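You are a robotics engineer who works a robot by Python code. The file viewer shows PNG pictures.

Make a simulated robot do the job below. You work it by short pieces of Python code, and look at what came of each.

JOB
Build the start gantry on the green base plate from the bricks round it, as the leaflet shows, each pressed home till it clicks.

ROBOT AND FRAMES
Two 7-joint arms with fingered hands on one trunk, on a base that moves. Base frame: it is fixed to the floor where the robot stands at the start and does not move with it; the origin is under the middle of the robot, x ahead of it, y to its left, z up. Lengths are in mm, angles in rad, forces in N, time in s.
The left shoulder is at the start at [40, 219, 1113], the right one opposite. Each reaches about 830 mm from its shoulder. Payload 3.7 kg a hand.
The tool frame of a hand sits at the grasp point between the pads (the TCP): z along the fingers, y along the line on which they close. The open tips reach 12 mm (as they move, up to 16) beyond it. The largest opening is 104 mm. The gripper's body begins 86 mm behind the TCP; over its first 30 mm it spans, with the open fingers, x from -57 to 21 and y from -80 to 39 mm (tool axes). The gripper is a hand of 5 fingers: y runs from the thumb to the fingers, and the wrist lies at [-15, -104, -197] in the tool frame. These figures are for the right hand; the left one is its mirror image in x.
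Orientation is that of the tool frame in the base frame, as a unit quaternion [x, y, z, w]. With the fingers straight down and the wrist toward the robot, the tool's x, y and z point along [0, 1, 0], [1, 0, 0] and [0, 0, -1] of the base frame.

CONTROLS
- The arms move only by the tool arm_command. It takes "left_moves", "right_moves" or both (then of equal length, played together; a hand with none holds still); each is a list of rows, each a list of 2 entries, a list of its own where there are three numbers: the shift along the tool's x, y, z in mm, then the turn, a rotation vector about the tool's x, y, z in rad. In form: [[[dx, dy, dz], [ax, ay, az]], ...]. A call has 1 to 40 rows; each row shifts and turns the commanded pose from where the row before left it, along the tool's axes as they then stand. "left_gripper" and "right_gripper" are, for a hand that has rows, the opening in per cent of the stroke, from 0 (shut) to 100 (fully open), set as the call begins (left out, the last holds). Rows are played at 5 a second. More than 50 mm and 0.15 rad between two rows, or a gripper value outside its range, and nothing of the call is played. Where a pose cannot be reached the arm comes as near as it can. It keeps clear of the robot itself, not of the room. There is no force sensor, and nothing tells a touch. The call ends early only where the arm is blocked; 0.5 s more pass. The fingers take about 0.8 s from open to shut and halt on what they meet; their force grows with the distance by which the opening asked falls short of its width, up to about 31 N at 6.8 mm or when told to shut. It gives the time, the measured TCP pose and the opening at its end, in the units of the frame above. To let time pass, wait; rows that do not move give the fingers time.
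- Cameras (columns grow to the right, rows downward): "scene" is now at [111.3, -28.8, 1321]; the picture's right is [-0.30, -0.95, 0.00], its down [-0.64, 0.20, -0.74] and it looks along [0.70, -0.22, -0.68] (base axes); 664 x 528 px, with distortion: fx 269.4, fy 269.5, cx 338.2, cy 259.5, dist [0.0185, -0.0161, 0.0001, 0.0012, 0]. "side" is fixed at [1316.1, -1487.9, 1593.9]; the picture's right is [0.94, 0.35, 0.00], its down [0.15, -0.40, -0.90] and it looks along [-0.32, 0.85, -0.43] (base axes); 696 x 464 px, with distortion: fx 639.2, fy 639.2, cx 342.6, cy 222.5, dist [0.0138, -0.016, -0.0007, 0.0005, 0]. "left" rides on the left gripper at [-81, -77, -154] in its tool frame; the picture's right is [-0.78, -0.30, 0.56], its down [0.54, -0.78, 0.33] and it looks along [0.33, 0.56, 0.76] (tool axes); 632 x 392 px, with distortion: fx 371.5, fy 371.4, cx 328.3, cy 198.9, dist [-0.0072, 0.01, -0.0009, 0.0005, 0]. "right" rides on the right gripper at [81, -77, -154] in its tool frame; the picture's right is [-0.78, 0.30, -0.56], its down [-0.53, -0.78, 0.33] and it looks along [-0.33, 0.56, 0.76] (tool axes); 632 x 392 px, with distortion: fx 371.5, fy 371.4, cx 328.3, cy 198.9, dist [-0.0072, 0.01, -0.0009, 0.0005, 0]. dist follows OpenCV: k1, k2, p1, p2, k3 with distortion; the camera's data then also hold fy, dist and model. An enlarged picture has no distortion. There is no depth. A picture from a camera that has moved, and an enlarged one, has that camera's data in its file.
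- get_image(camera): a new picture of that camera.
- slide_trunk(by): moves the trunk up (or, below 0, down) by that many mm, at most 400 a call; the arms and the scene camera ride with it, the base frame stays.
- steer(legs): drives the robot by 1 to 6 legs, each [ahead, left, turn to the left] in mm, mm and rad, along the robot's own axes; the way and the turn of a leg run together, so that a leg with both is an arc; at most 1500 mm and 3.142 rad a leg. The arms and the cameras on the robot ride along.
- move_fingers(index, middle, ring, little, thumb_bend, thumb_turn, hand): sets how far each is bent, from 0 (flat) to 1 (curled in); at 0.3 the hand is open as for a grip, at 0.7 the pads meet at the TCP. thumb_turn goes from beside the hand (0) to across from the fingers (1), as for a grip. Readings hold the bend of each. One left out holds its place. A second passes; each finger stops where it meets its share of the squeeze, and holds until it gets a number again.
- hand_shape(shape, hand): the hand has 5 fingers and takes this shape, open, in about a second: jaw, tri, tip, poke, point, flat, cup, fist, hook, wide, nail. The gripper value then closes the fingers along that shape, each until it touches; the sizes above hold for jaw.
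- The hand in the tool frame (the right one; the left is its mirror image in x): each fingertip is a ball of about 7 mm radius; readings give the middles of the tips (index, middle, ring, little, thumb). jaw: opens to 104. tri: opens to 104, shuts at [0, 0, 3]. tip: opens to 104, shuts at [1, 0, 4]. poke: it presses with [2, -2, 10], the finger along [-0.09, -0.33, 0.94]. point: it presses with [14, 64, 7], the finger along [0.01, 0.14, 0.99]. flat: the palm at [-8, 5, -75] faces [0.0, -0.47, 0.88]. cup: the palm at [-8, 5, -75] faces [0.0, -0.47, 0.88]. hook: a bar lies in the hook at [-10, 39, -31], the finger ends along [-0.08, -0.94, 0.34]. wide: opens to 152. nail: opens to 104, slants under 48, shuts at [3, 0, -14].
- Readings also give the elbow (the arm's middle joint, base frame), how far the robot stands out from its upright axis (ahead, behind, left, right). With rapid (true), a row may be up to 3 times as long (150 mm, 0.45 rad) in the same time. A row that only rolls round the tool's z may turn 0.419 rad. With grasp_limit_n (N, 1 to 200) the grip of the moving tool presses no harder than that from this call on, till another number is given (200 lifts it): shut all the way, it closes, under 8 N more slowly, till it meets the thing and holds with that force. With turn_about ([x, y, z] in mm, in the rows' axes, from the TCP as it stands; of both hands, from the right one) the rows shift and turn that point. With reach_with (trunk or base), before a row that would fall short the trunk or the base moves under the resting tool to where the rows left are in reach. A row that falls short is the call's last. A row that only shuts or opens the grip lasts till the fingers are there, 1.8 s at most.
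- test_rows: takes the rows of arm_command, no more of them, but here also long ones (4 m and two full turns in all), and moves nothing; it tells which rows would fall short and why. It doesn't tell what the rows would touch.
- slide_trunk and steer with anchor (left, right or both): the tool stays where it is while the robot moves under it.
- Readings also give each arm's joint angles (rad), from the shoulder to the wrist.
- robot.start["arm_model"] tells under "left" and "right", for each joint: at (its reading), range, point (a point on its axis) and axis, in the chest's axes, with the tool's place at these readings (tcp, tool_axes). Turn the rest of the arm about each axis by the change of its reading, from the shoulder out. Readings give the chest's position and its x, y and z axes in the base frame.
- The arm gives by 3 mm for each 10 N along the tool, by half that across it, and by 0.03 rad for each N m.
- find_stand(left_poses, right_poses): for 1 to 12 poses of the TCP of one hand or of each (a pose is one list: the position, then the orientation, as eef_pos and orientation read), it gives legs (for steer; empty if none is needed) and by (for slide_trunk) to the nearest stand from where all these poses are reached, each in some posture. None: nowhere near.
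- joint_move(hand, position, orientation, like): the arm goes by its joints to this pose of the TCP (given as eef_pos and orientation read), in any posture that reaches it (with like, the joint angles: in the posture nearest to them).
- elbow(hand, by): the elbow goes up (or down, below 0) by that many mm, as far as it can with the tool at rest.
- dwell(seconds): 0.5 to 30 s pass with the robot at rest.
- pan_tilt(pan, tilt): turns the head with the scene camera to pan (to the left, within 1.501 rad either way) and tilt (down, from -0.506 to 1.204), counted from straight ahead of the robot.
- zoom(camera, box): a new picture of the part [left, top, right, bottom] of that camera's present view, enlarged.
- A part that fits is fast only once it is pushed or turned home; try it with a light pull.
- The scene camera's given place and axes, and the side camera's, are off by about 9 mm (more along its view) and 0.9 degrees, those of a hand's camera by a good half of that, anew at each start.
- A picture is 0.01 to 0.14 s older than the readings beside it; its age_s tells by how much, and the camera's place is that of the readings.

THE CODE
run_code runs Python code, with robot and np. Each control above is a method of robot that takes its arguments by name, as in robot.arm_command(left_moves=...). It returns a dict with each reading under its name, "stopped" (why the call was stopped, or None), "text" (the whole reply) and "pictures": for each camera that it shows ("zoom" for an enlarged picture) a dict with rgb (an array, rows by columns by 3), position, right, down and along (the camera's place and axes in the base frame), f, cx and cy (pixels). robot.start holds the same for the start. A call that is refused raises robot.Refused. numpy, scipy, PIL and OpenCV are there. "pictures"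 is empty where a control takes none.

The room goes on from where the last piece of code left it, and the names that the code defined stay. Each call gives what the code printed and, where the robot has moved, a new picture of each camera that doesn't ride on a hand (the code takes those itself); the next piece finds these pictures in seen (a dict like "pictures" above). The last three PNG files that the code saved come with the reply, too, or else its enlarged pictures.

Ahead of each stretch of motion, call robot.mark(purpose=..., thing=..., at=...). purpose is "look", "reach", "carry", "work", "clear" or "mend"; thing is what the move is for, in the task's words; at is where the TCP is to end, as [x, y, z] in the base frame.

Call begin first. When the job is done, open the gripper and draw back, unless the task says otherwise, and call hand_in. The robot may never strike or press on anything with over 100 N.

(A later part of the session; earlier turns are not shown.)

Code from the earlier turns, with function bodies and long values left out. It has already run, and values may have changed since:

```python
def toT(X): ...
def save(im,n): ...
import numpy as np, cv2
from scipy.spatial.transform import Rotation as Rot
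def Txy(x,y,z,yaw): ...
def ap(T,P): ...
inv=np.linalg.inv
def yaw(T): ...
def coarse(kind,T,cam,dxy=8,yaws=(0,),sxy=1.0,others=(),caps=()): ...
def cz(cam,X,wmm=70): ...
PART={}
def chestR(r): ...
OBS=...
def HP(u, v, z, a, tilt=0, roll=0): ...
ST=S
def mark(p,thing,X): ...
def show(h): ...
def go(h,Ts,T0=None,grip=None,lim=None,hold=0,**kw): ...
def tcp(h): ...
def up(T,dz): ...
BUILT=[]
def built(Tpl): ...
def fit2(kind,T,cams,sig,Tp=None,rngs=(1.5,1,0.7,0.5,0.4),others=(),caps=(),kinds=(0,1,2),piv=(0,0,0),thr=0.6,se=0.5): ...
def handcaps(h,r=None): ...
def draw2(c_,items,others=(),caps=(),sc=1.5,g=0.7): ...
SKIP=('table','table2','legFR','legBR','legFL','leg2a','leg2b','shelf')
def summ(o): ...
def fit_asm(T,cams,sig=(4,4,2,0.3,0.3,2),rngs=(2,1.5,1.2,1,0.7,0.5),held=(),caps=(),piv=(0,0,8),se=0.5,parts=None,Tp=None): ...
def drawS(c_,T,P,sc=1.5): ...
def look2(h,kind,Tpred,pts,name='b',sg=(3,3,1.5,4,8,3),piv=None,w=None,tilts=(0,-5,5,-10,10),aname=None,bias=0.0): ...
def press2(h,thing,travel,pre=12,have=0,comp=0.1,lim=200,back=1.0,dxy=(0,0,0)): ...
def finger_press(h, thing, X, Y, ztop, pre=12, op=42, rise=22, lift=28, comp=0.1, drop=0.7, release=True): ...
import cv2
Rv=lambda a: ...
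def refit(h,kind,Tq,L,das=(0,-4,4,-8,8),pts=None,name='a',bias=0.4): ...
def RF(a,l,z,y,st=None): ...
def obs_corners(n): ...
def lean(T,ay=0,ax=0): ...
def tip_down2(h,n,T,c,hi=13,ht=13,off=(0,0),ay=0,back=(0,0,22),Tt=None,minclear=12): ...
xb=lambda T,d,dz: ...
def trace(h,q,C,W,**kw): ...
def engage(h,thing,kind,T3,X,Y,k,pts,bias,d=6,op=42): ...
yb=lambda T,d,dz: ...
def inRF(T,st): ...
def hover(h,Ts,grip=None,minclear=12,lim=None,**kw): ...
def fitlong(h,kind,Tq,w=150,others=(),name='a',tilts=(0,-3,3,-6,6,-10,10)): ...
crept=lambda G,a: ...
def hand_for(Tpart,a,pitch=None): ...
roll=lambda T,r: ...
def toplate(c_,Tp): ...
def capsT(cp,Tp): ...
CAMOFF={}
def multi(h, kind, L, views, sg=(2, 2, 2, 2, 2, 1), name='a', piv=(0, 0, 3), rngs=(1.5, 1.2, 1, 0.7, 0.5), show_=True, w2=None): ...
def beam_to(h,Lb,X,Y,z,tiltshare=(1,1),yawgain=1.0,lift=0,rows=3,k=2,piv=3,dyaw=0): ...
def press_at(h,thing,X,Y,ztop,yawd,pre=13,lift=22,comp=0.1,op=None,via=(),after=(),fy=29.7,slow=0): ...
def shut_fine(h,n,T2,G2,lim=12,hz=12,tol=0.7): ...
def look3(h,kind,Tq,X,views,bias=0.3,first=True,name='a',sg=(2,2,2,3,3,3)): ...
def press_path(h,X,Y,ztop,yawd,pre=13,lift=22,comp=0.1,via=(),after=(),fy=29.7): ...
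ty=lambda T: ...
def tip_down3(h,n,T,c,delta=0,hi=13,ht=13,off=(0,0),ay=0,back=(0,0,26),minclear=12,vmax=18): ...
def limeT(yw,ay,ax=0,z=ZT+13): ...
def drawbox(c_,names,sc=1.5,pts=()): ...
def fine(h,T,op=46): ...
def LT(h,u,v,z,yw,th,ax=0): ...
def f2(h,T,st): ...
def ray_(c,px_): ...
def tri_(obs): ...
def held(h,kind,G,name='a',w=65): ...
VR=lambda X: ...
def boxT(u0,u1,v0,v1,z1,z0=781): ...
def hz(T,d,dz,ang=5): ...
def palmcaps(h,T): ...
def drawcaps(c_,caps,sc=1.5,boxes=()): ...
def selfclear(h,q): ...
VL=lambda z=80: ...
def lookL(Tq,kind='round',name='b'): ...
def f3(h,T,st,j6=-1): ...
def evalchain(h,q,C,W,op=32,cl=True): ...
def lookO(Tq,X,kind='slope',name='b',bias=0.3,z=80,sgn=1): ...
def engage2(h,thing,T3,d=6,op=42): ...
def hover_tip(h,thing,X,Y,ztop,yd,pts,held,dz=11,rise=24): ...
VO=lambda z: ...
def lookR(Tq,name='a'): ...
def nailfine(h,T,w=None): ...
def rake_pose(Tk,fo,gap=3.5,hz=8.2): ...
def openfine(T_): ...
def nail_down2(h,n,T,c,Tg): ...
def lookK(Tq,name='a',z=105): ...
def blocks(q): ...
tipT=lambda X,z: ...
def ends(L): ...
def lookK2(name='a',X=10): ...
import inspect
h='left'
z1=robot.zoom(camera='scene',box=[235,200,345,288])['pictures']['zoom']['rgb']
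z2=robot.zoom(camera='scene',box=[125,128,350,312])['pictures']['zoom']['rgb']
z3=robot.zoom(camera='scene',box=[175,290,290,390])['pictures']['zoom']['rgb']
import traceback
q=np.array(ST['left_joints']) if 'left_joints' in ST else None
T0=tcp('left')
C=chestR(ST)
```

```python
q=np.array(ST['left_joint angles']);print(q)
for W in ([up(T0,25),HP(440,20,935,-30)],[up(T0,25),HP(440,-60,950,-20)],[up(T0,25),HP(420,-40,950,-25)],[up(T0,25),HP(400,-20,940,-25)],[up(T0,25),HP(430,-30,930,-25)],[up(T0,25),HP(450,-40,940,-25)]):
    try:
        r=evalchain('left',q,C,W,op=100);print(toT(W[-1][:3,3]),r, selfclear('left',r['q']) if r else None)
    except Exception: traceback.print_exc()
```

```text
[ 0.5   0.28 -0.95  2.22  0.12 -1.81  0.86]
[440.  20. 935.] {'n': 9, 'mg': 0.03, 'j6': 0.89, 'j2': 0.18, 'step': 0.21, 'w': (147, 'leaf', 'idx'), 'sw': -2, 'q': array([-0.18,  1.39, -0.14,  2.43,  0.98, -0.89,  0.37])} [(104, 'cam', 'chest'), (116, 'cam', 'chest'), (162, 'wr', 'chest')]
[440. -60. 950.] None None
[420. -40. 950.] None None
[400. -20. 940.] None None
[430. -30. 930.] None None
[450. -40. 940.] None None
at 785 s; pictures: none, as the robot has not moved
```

```python
for u,v,z,y in [(500,0,935,-20),(490,20,940,-25),(480,20,930,-25),(480,40,930,-30),(500,-30,945,-15),(510,-20,950,-20),(470,40,920,-25),(470,0,915,-25),(490,0,930,-25),(490,-20,930,-20)]:
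    W=[up(T0,18),HP(u,v,z,y)]
    r=evalchain('left',q,C,W,op=100);print((u,v,z,y),r, selfclear('left',r['q'])[:1] if r else None)
print(OBS['lid'] if isinstance(OBS,dict) else [o for o in OBS if o[0]=='lid'])
```

```text
(500, 0, 935, -20) {'n': 8, 'mg': 0.15, 'j6': 1.29, 'j2': 0.57, 'step': 0.16, 'w': (140, 'leaf', 'idx'), 'sw': -27, 'q': array([ 0.23,  1.  , -0.38,  2.32,  0.82, -1.29,  0.44])} [(130, 'cam', 'chest')]
(490, 20, 940, -25) {'n': 9, 'mg': 0.13, 'j6': 1.17, 'j2': 0.46, 'step': 0.16, 'w': (140, 'leaf', 'idx'), 'sw': -21, 'q': array([ 0.14,  1.11, -0.28,  2.31,  0.96, -1.17,  0.32])} [(135, 'cam', 'chest')]
(480, 20, 930, -25) {'n': 9, 'mg': 0.12, 'j6': 1.09, 'j2': 0.4, 'step': 0.17, 'w': (139, 'leaf', 'idx'), 'sw': -16, 'q': array([ 0.1 ,  1.17, -0.31,  2.33,  0.93, -1.09,  0.36])} [(127, 'cam', 'chest')]
(480, 40, 930, -30) {'n': 9, 'mg': 0.13, 'j6': 0.96, 'j2': 0.3, 'step': 0.18, 'w': (141, 'leaf', 'idx'), 'sw': -9, 'q': array([ 0.04,  1.28, -0.26,  2.27,  1.09, -0.96,  0.2 ])} [(146, 'cam', 'chest')]
(500, -30, 945, -15) {'n': 8, 'mg': 0.13, 'j6': 1.49, 'j2': 0.72, 'step': 0.13, 'w': (140, 'leaf', 'idx'), 'sw': -35, 'q': array([ 0.31,  0.85, -0.43,  2.38,  0.68, -1.49,  0.56])} [(120, 'cam', 'chest')]
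(510, -20, 950, -20) {'n': 8, 'mg': 0.13, 'j6': 1.43, 'j2': 0.69, 'step': 0.14, 'w': (140, 'leaf', 'idx'), 'sw': -34, 'q': array([ 0.33,  0.88, -0.39,  2.32,  0.79, -1.43,  0.44])} [(133, 'cam', 'chest')]
(470, 40, 920, -25) {'n': 9, 'mg': 0.11, 'j6': 0.93, 'j2': 0.27, 'step': 0.19, 'w': (143, 'leaf', 'idx'), 'sw': -6, 'q': array([-0.04,  1.3 , -0.25,  2.32,  0.96, -0.93,  0.36])} [(133, 'cam', 'chest')]
(470, 0, 915, -25) {'n': 8, 'mg': 0.11, 'j6': 1.1, 'j2': 0.44, 'step': 0.19, 'w': (144, 'leaf', 'idx'), 'sw': -17, 'q': array([ 0.11,  1.13, -0.4 ,  2.37,  0.82, -1.1 ,  0.43])} [(107, 'cam', 'chest')]
(490, 0, 930, -25) {'n': 8, 'mg': 0.14, 'j6': 1.19, 'j2': 0.51, 'step': 0.17, 'w': (140, 'leaf', 'idx'), 'sw': -22, 'q': array([ 0.2 ,  1.06, -0.38,  2.32,  0.88, -1.19,  0.37])} [(125, 'cam', 'chest')]
(490, -20, 930, -20) {'n': 8, 'mg': 0.13, 'j6': 1.32, 'j2': 0.61, 'step': 0.15, 'w': (138, 'leaf', 'idx'), 'sw': -28, 'q': array([ 0.25,  0.96, -0.44,  2.37,  0.74, -1.32,  0.5 ])} [(112, 'cam', 'chest')]
(array([[ -0.39,  -0.21,   0.9 , 752.75],
       [  0.92,  -0.09,   0.38, 300.89],
       [  0.  ,   0.97,   0.22, 913.  ],
       [  0.  ,   0.  ,   0.  ,   1.  ]]), array([124.  ,  87.21,  15.  ]))
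at 785 s; pictures: none, as the robot has not moved
```

```python
Tend=HP(500,-15,940,-18)
r=evalchain('left',q,C,[up(T0,18),Tend],op=100);print(r);assert r and r['mg']>0.1
mark('clear','start gantry',Tend[:3,3])
go('left',[up(T0,18),Tend],T0=tcp('left'),vmax=30,acc=8,grip=100)
show('left');print(ST['stopped'] if 'stopped' in ST else '')
z3=robot.zoom(camera='scene',box=[175,290,290,390])['pictures']['zoom']['rgb']
c1=cz('side',ap(PART['G'][1],[0,0,50]),100)
c3=cz('left',ap(PART['G'][1],[0,0,50]),170)
save(cv2.resize(z3,None,fx=1.8,fy=1.8,interpolation=cv2.INTER_CUBIC),'a')
save(cv2.resize(c1['rgb'],None,fx=1.8,fy=1.8,interpolation=cv2.INTER_CUBIC),'b')
save(cv2.resize(c3['rgb'],None,fx=1.8,fy=1.8,interpolation=cv2.INTER_CUBIC),'c')
```

```text
{'n': 8, 'mg': 0.14, 'j6': 1.38, 'j2': 0.64, 'step': 0.15, 'w': (140, 'leaf', 'idx'), 'sw': -31, 'q': array([ 0.27,  0.93, -0.4 ,  2.35,  0.75, -1.38,  0.5 ])}
left tcp [497.95 -13.26 941.4 ] ypr [-17.57  -0.15  -0.17] w 100.7 elbow [ 204.77  228.82 1038.4 ] q [ 0.26  0.94 -0.39  2.36  0.75 -1.38  0.51] chest [ 127.26 -248.04    3.35] 1220.8 t 788.5
None
at 789 s; pictures: scene, side, a.png, b.png, c.png
```

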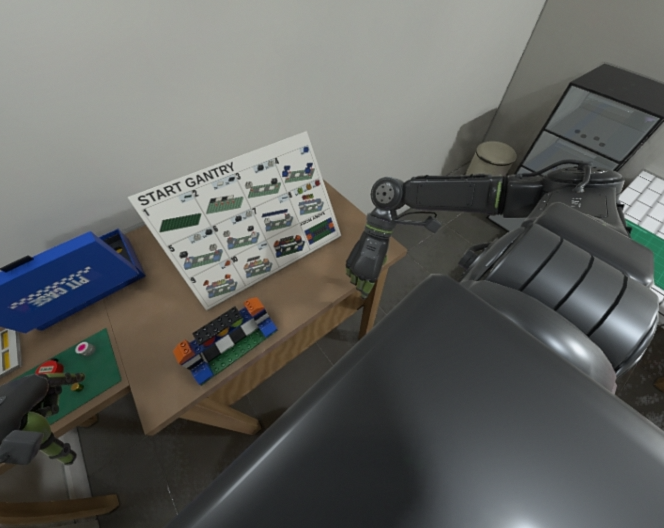

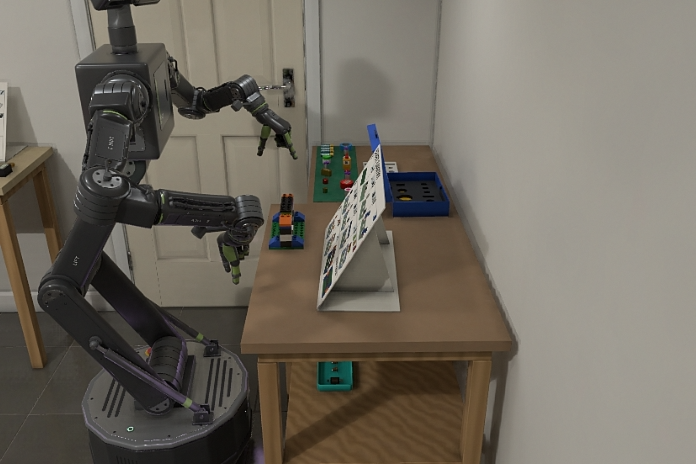

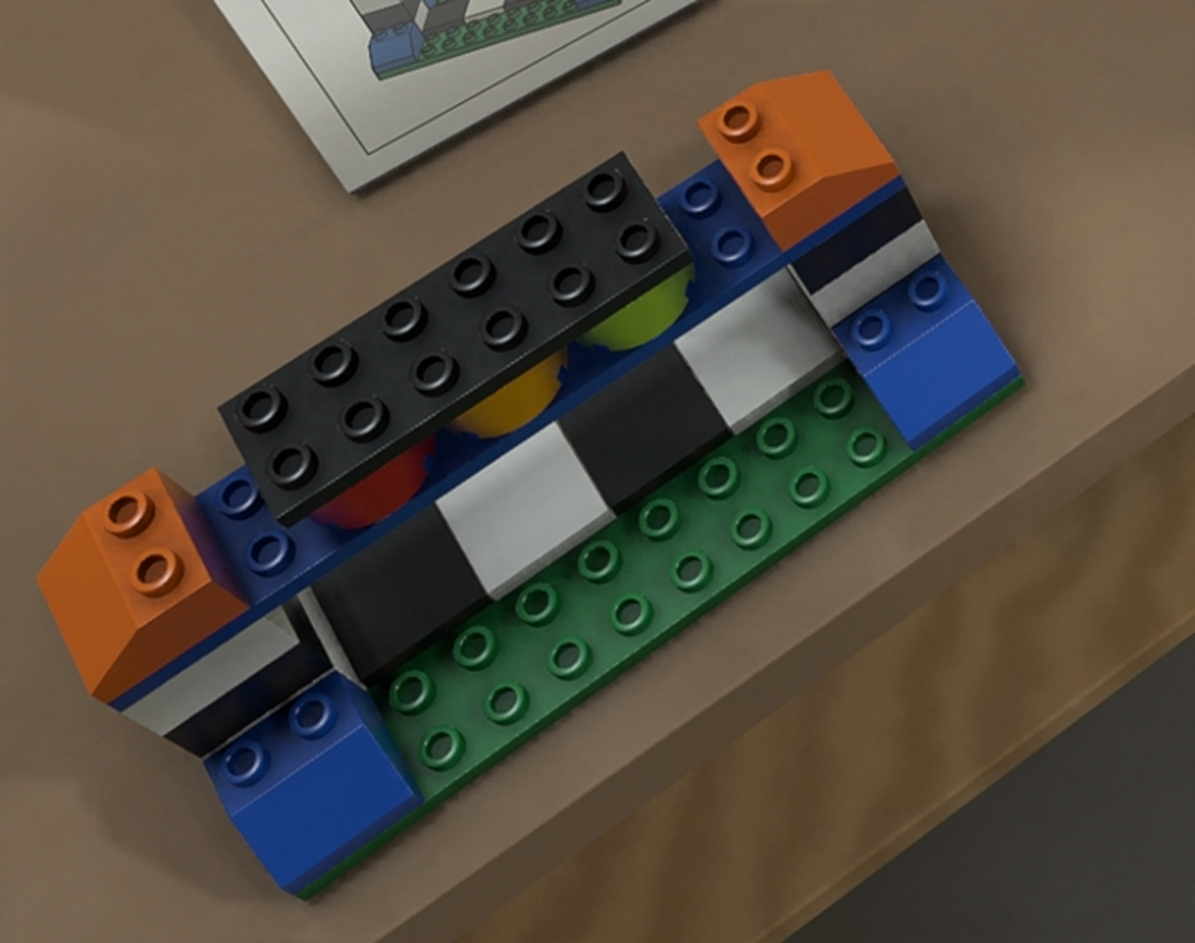

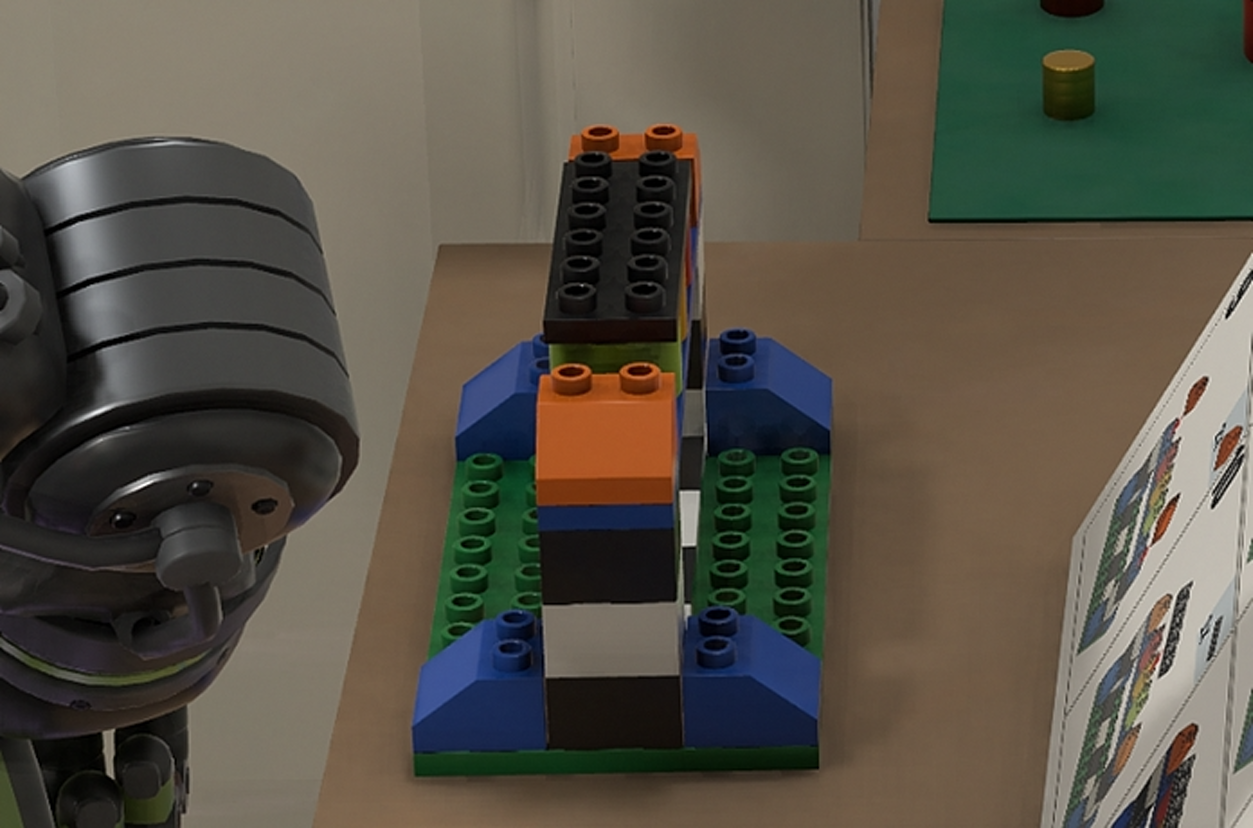

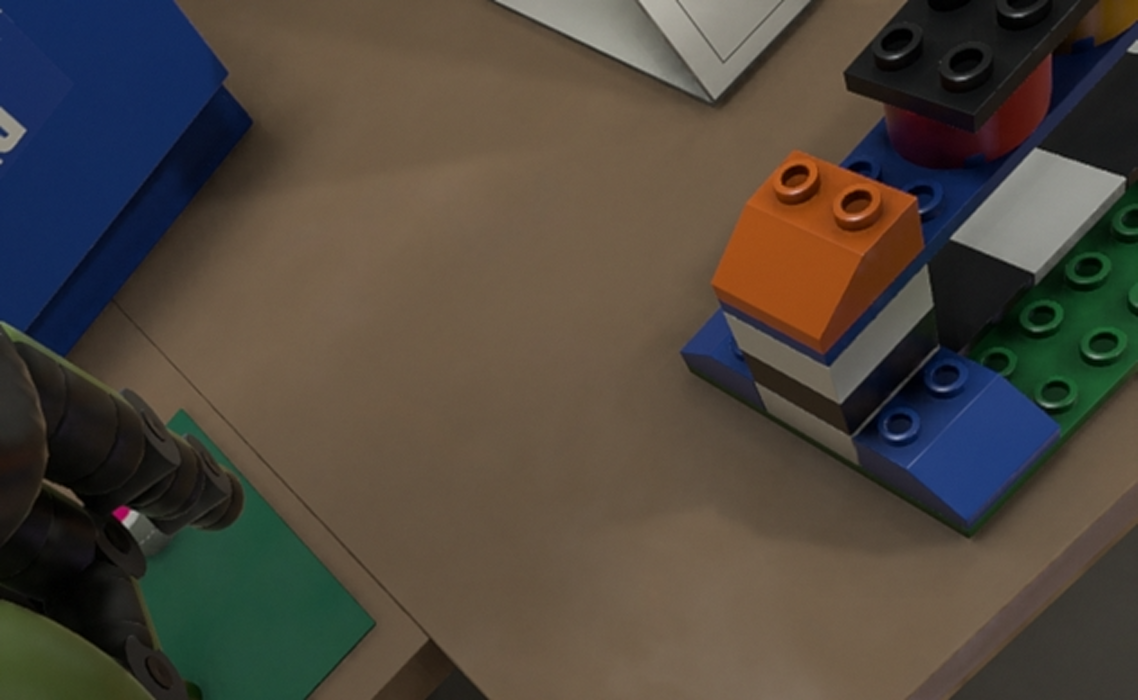

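```python
Tpl=PART['G'][1];I=np.eye(4)
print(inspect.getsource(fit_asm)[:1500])
Bk=built(I);print([(k) for k,_ in Bk])
views={'scene':[((-55,0,50),130),((55,0,50),130)],'side':[((20,0,55),110)],'left':[((-75,-10,45),110)]}
cams=[];caps={}
for cm,vs in views.items():
    cp=handcaps(cm) if cm=='left' else []
    T0_=Tpl if cm=='left' else CAMOFF.get(cm,I)@Tpl
    cs=[cz(cm,ap(T0_,p),w) for p,w in vs]
    T0_,s=coarse('green',T0_,cs[-1],7,(0,),sxy=0.8,others=built(T0_),caps=cp)
    Tp=T0_
    for it in range(3):
        Tp,st,sd,S=fit_asm(Tp,cs,sig=(4,4,4,1,1,2),held=[],caps=cp,piv=vs[0][0],rngs=(2.5,2,1.5,1.2,1,0.8))
    print(cm,toT(Tp[:3,3]),st)
    for c_ in cs: caps[len(cams)]=capsT(cp,Tp);cams.append(toplate(c_,Tp))
for i,(b,(kind,L)) in enumerate(zip(BUILT,Bk[-len(BUILT):])):
    oth=[x for x in Bk if x[1] is not L]
    try:
        Lf,st,sd=fit2(kind,L,cams,(0.3,0.3,1.5,1,1,0.3),rngs=(1.2,1,0.7,0.5),others=oth,caps=caps,piv=(0,0,3))
        D=inv(L)@Lf;print(b[0],kind,'dz %.2f'%(Lf[2,3]-L[2,3]),np.degrees(Rot.from_matrix(D[:3,:3]).as_rotvec()).round(1),'sdz %.2f'%sd[2],[s[0] for s in st])
    except Exception as e: print(b[0],e)
s0=robot.start['pictures']['side']['rgb'];s1=robot.get_image(camera='side')['pictures']['side']['rgb']
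cr=lambda a:cv2.resize(a[100:420,230:540],None,fx=2.4,fy=2.4,interpolation=cv2.INTER_CUBIC)
save(np.hstack([cr(s0),cr(s1)]),'a')
```

```text
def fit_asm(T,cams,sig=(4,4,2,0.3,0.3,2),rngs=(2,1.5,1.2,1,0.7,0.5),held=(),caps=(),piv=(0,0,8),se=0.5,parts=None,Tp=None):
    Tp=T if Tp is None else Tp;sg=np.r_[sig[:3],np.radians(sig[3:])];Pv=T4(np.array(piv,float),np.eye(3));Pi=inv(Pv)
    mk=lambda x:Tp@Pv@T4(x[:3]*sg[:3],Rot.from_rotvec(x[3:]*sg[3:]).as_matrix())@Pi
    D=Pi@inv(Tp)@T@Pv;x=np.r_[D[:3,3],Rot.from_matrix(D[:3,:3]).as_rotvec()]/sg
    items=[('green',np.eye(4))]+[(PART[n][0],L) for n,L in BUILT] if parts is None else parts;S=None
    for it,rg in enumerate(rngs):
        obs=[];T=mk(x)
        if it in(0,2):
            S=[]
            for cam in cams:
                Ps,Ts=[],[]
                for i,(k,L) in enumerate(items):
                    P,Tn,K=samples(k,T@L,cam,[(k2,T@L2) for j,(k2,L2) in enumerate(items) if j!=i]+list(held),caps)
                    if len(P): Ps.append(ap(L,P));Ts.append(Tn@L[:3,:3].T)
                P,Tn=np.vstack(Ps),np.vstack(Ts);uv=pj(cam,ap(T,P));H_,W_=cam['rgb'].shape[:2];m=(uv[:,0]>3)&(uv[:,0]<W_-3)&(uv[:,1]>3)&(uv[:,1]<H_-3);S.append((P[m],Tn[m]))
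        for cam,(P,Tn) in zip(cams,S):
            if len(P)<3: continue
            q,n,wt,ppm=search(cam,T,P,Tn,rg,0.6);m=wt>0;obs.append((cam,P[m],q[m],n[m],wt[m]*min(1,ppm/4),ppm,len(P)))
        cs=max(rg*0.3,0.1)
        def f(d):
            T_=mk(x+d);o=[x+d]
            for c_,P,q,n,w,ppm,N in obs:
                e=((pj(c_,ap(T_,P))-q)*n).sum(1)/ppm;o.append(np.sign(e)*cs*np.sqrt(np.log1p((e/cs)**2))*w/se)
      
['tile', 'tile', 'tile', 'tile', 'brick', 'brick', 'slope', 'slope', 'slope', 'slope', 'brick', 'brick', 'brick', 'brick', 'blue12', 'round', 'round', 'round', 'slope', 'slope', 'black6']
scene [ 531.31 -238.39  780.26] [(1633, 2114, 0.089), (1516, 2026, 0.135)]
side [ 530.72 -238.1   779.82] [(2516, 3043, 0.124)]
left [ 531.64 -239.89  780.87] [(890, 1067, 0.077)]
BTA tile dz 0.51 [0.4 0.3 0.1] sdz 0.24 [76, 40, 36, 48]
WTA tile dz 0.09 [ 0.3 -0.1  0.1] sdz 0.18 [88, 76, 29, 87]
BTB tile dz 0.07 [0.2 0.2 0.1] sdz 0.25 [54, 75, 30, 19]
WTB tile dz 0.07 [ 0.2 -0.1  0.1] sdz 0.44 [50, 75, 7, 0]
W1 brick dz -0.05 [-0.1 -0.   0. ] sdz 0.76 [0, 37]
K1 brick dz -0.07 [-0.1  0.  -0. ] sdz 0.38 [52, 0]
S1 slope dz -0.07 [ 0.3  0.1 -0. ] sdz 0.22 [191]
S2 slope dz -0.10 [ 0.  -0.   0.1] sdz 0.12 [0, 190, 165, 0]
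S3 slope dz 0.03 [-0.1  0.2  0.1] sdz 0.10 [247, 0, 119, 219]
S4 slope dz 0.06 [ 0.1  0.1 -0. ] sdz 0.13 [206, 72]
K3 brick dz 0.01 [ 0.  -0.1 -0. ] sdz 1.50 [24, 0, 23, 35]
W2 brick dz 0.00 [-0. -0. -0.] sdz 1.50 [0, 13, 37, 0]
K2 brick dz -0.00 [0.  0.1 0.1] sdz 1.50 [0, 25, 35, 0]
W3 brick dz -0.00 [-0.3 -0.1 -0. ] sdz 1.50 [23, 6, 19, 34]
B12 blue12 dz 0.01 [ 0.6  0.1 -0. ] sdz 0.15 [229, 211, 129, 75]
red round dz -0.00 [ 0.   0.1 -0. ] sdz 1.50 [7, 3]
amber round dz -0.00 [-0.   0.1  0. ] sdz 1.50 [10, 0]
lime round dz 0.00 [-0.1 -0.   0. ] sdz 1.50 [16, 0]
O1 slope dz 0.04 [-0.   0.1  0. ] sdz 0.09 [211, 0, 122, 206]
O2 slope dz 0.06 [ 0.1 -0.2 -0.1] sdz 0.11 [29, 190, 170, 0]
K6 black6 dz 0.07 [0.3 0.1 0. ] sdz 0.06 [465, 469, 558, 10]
at 789 s; pictures: a.png
```

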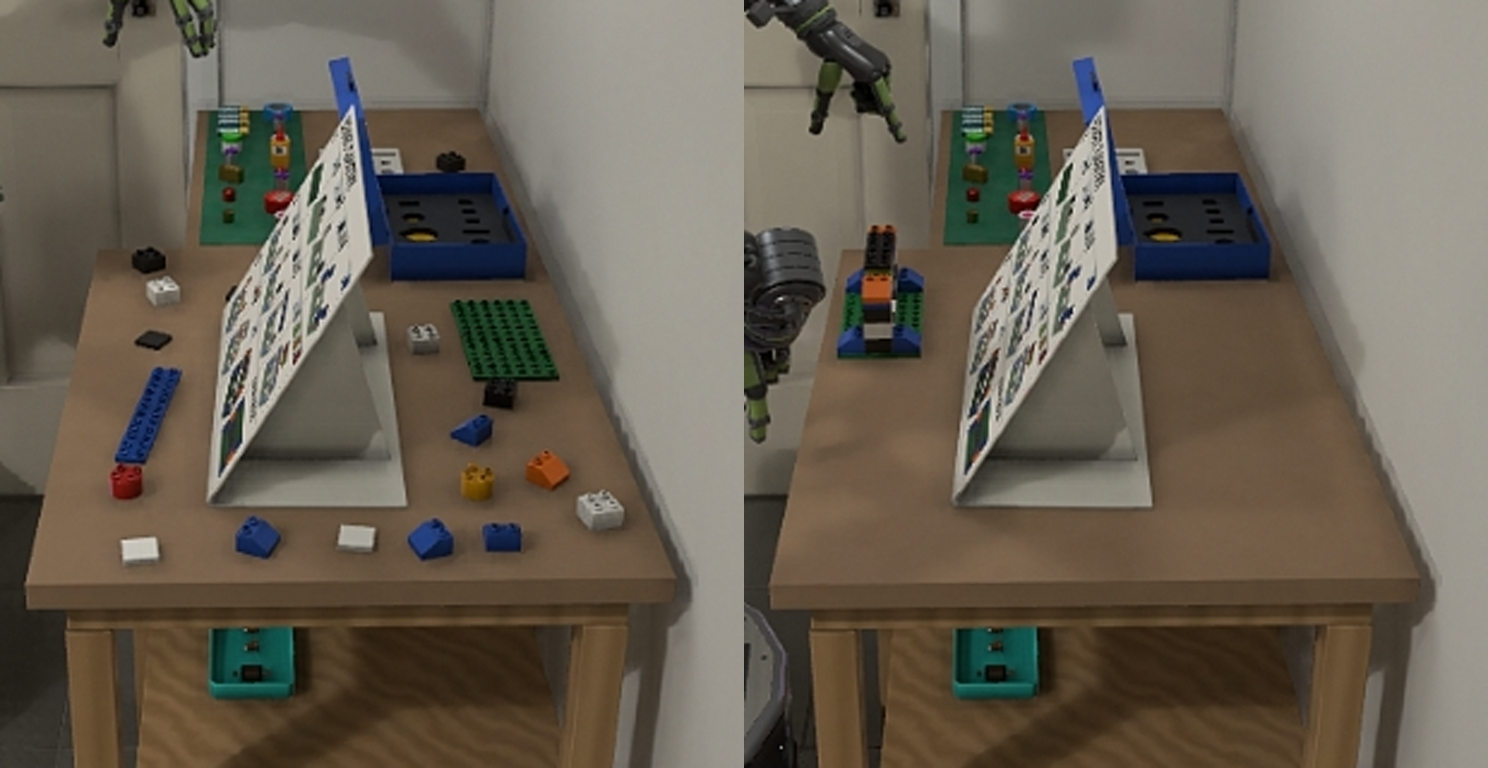

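```python
Tl=PART['G'][1]
cA=cz('left',ap(Tl,[-36,-16,10]),40);cB=cz('scene',ap(CAMOFF.get('scene',I)@Tl,[-40,-14,10]),50)
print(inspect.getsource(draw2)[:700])
g_=lambda a,g=0.45:(255*(a/255.)**g).astype(np.uint8)
save(cv2.resize(g_(cA['rgb']),None,fx=2,fy=2,interpolation=cv2.INTER_CUBIC),'a')
save(cv2.resize(g_(cB['rgb']),None,fx=2,fy=2,interpolation=cv2.INTER_CUBIC),'b')
```

```text
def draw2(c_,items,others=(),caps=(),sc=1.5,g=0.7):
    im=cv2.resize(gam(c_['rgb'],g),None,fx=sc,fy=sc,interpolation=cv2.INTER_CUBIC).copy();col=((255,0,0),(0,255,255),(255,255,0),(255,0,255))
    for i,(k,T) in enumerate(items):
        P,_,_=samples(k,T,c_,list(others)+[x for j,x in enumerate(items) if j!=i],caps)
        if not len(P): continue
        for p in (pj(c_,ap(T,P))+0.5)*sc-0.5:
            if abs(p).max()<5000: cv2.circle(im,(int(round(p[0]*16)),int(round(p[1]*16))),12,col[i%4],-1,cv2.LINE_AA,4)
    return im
at 789 s; pictures: a.png, b.png
```

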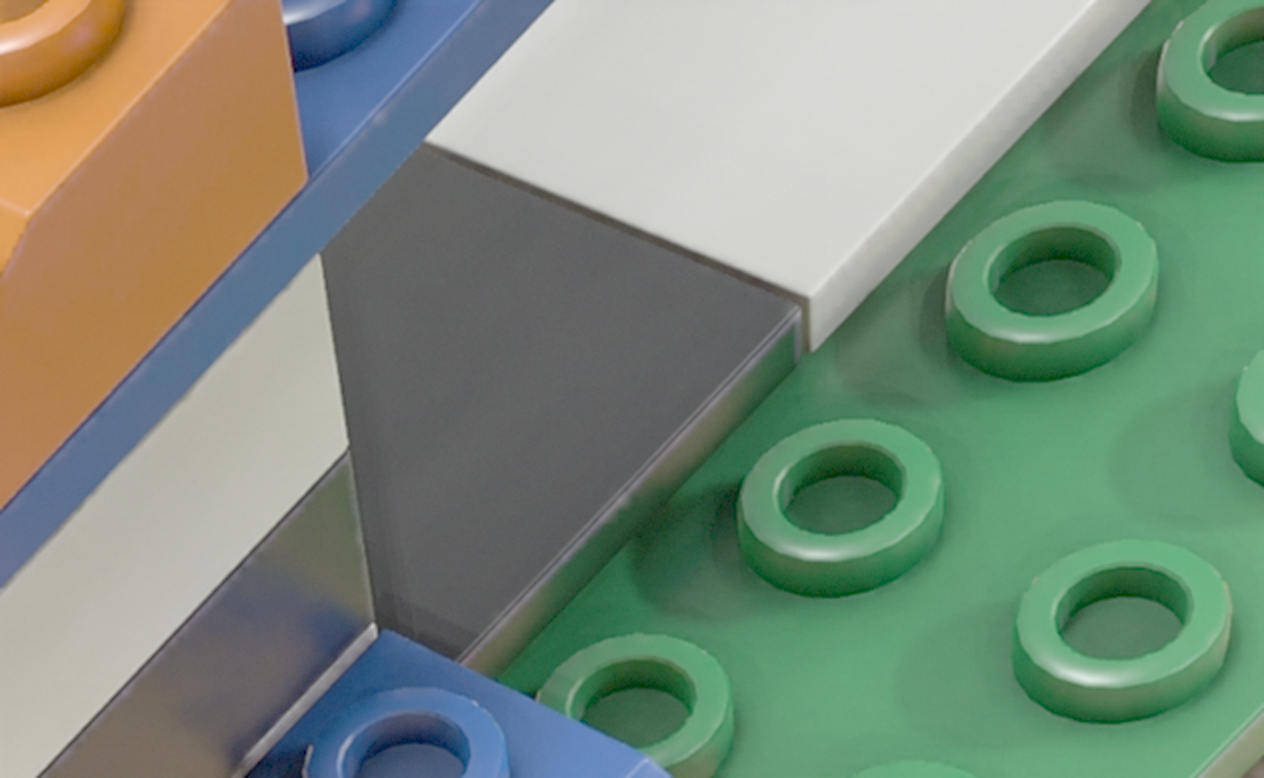

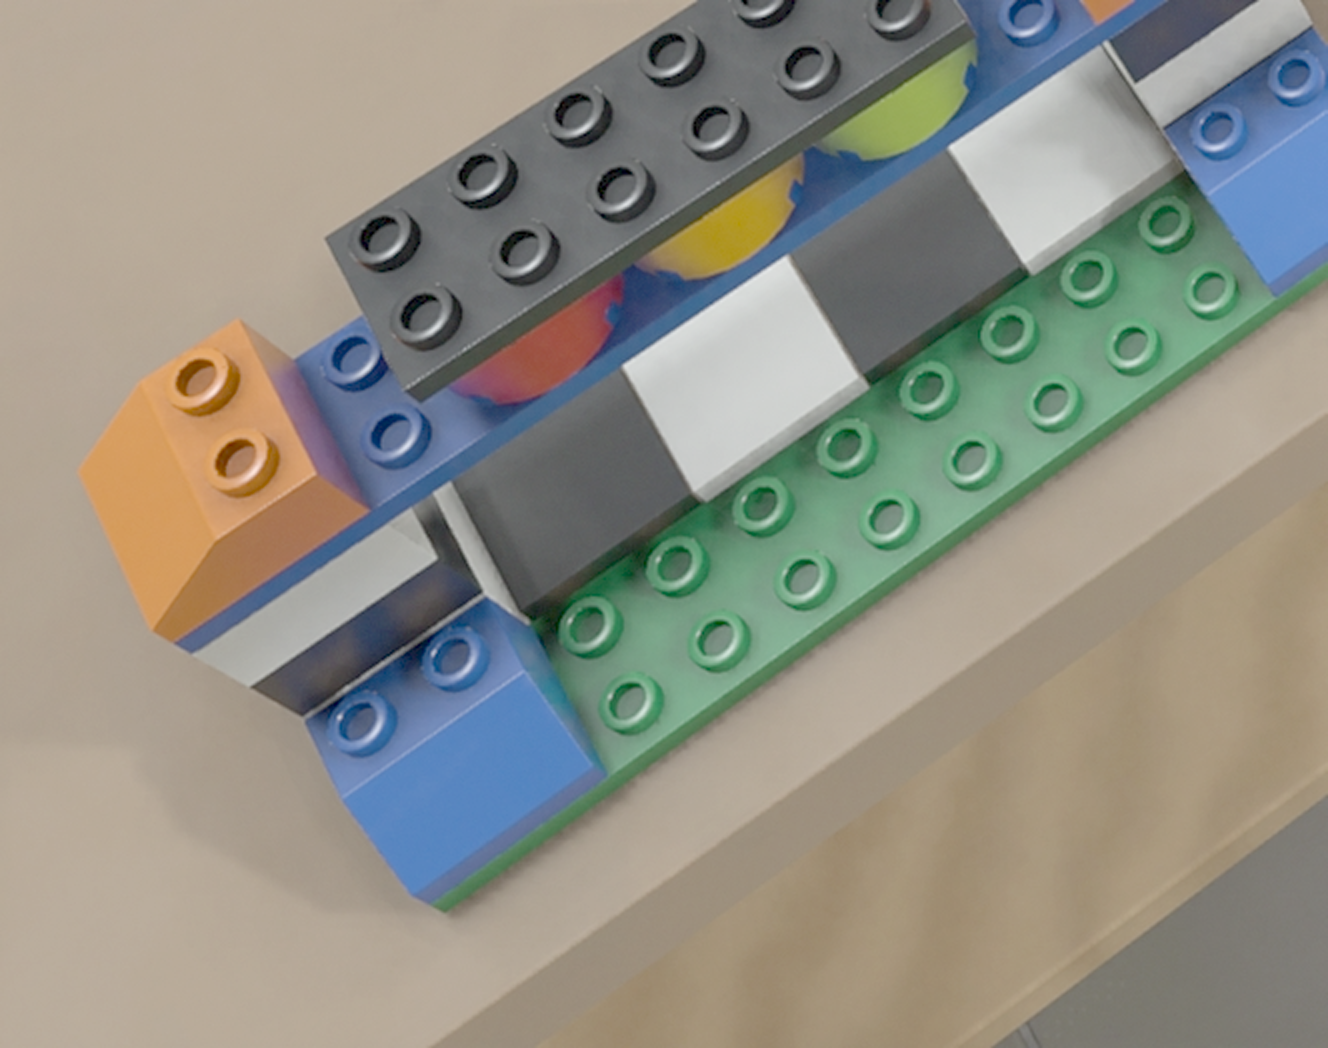

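Request:
hand_in()

```text
Handed in.
```

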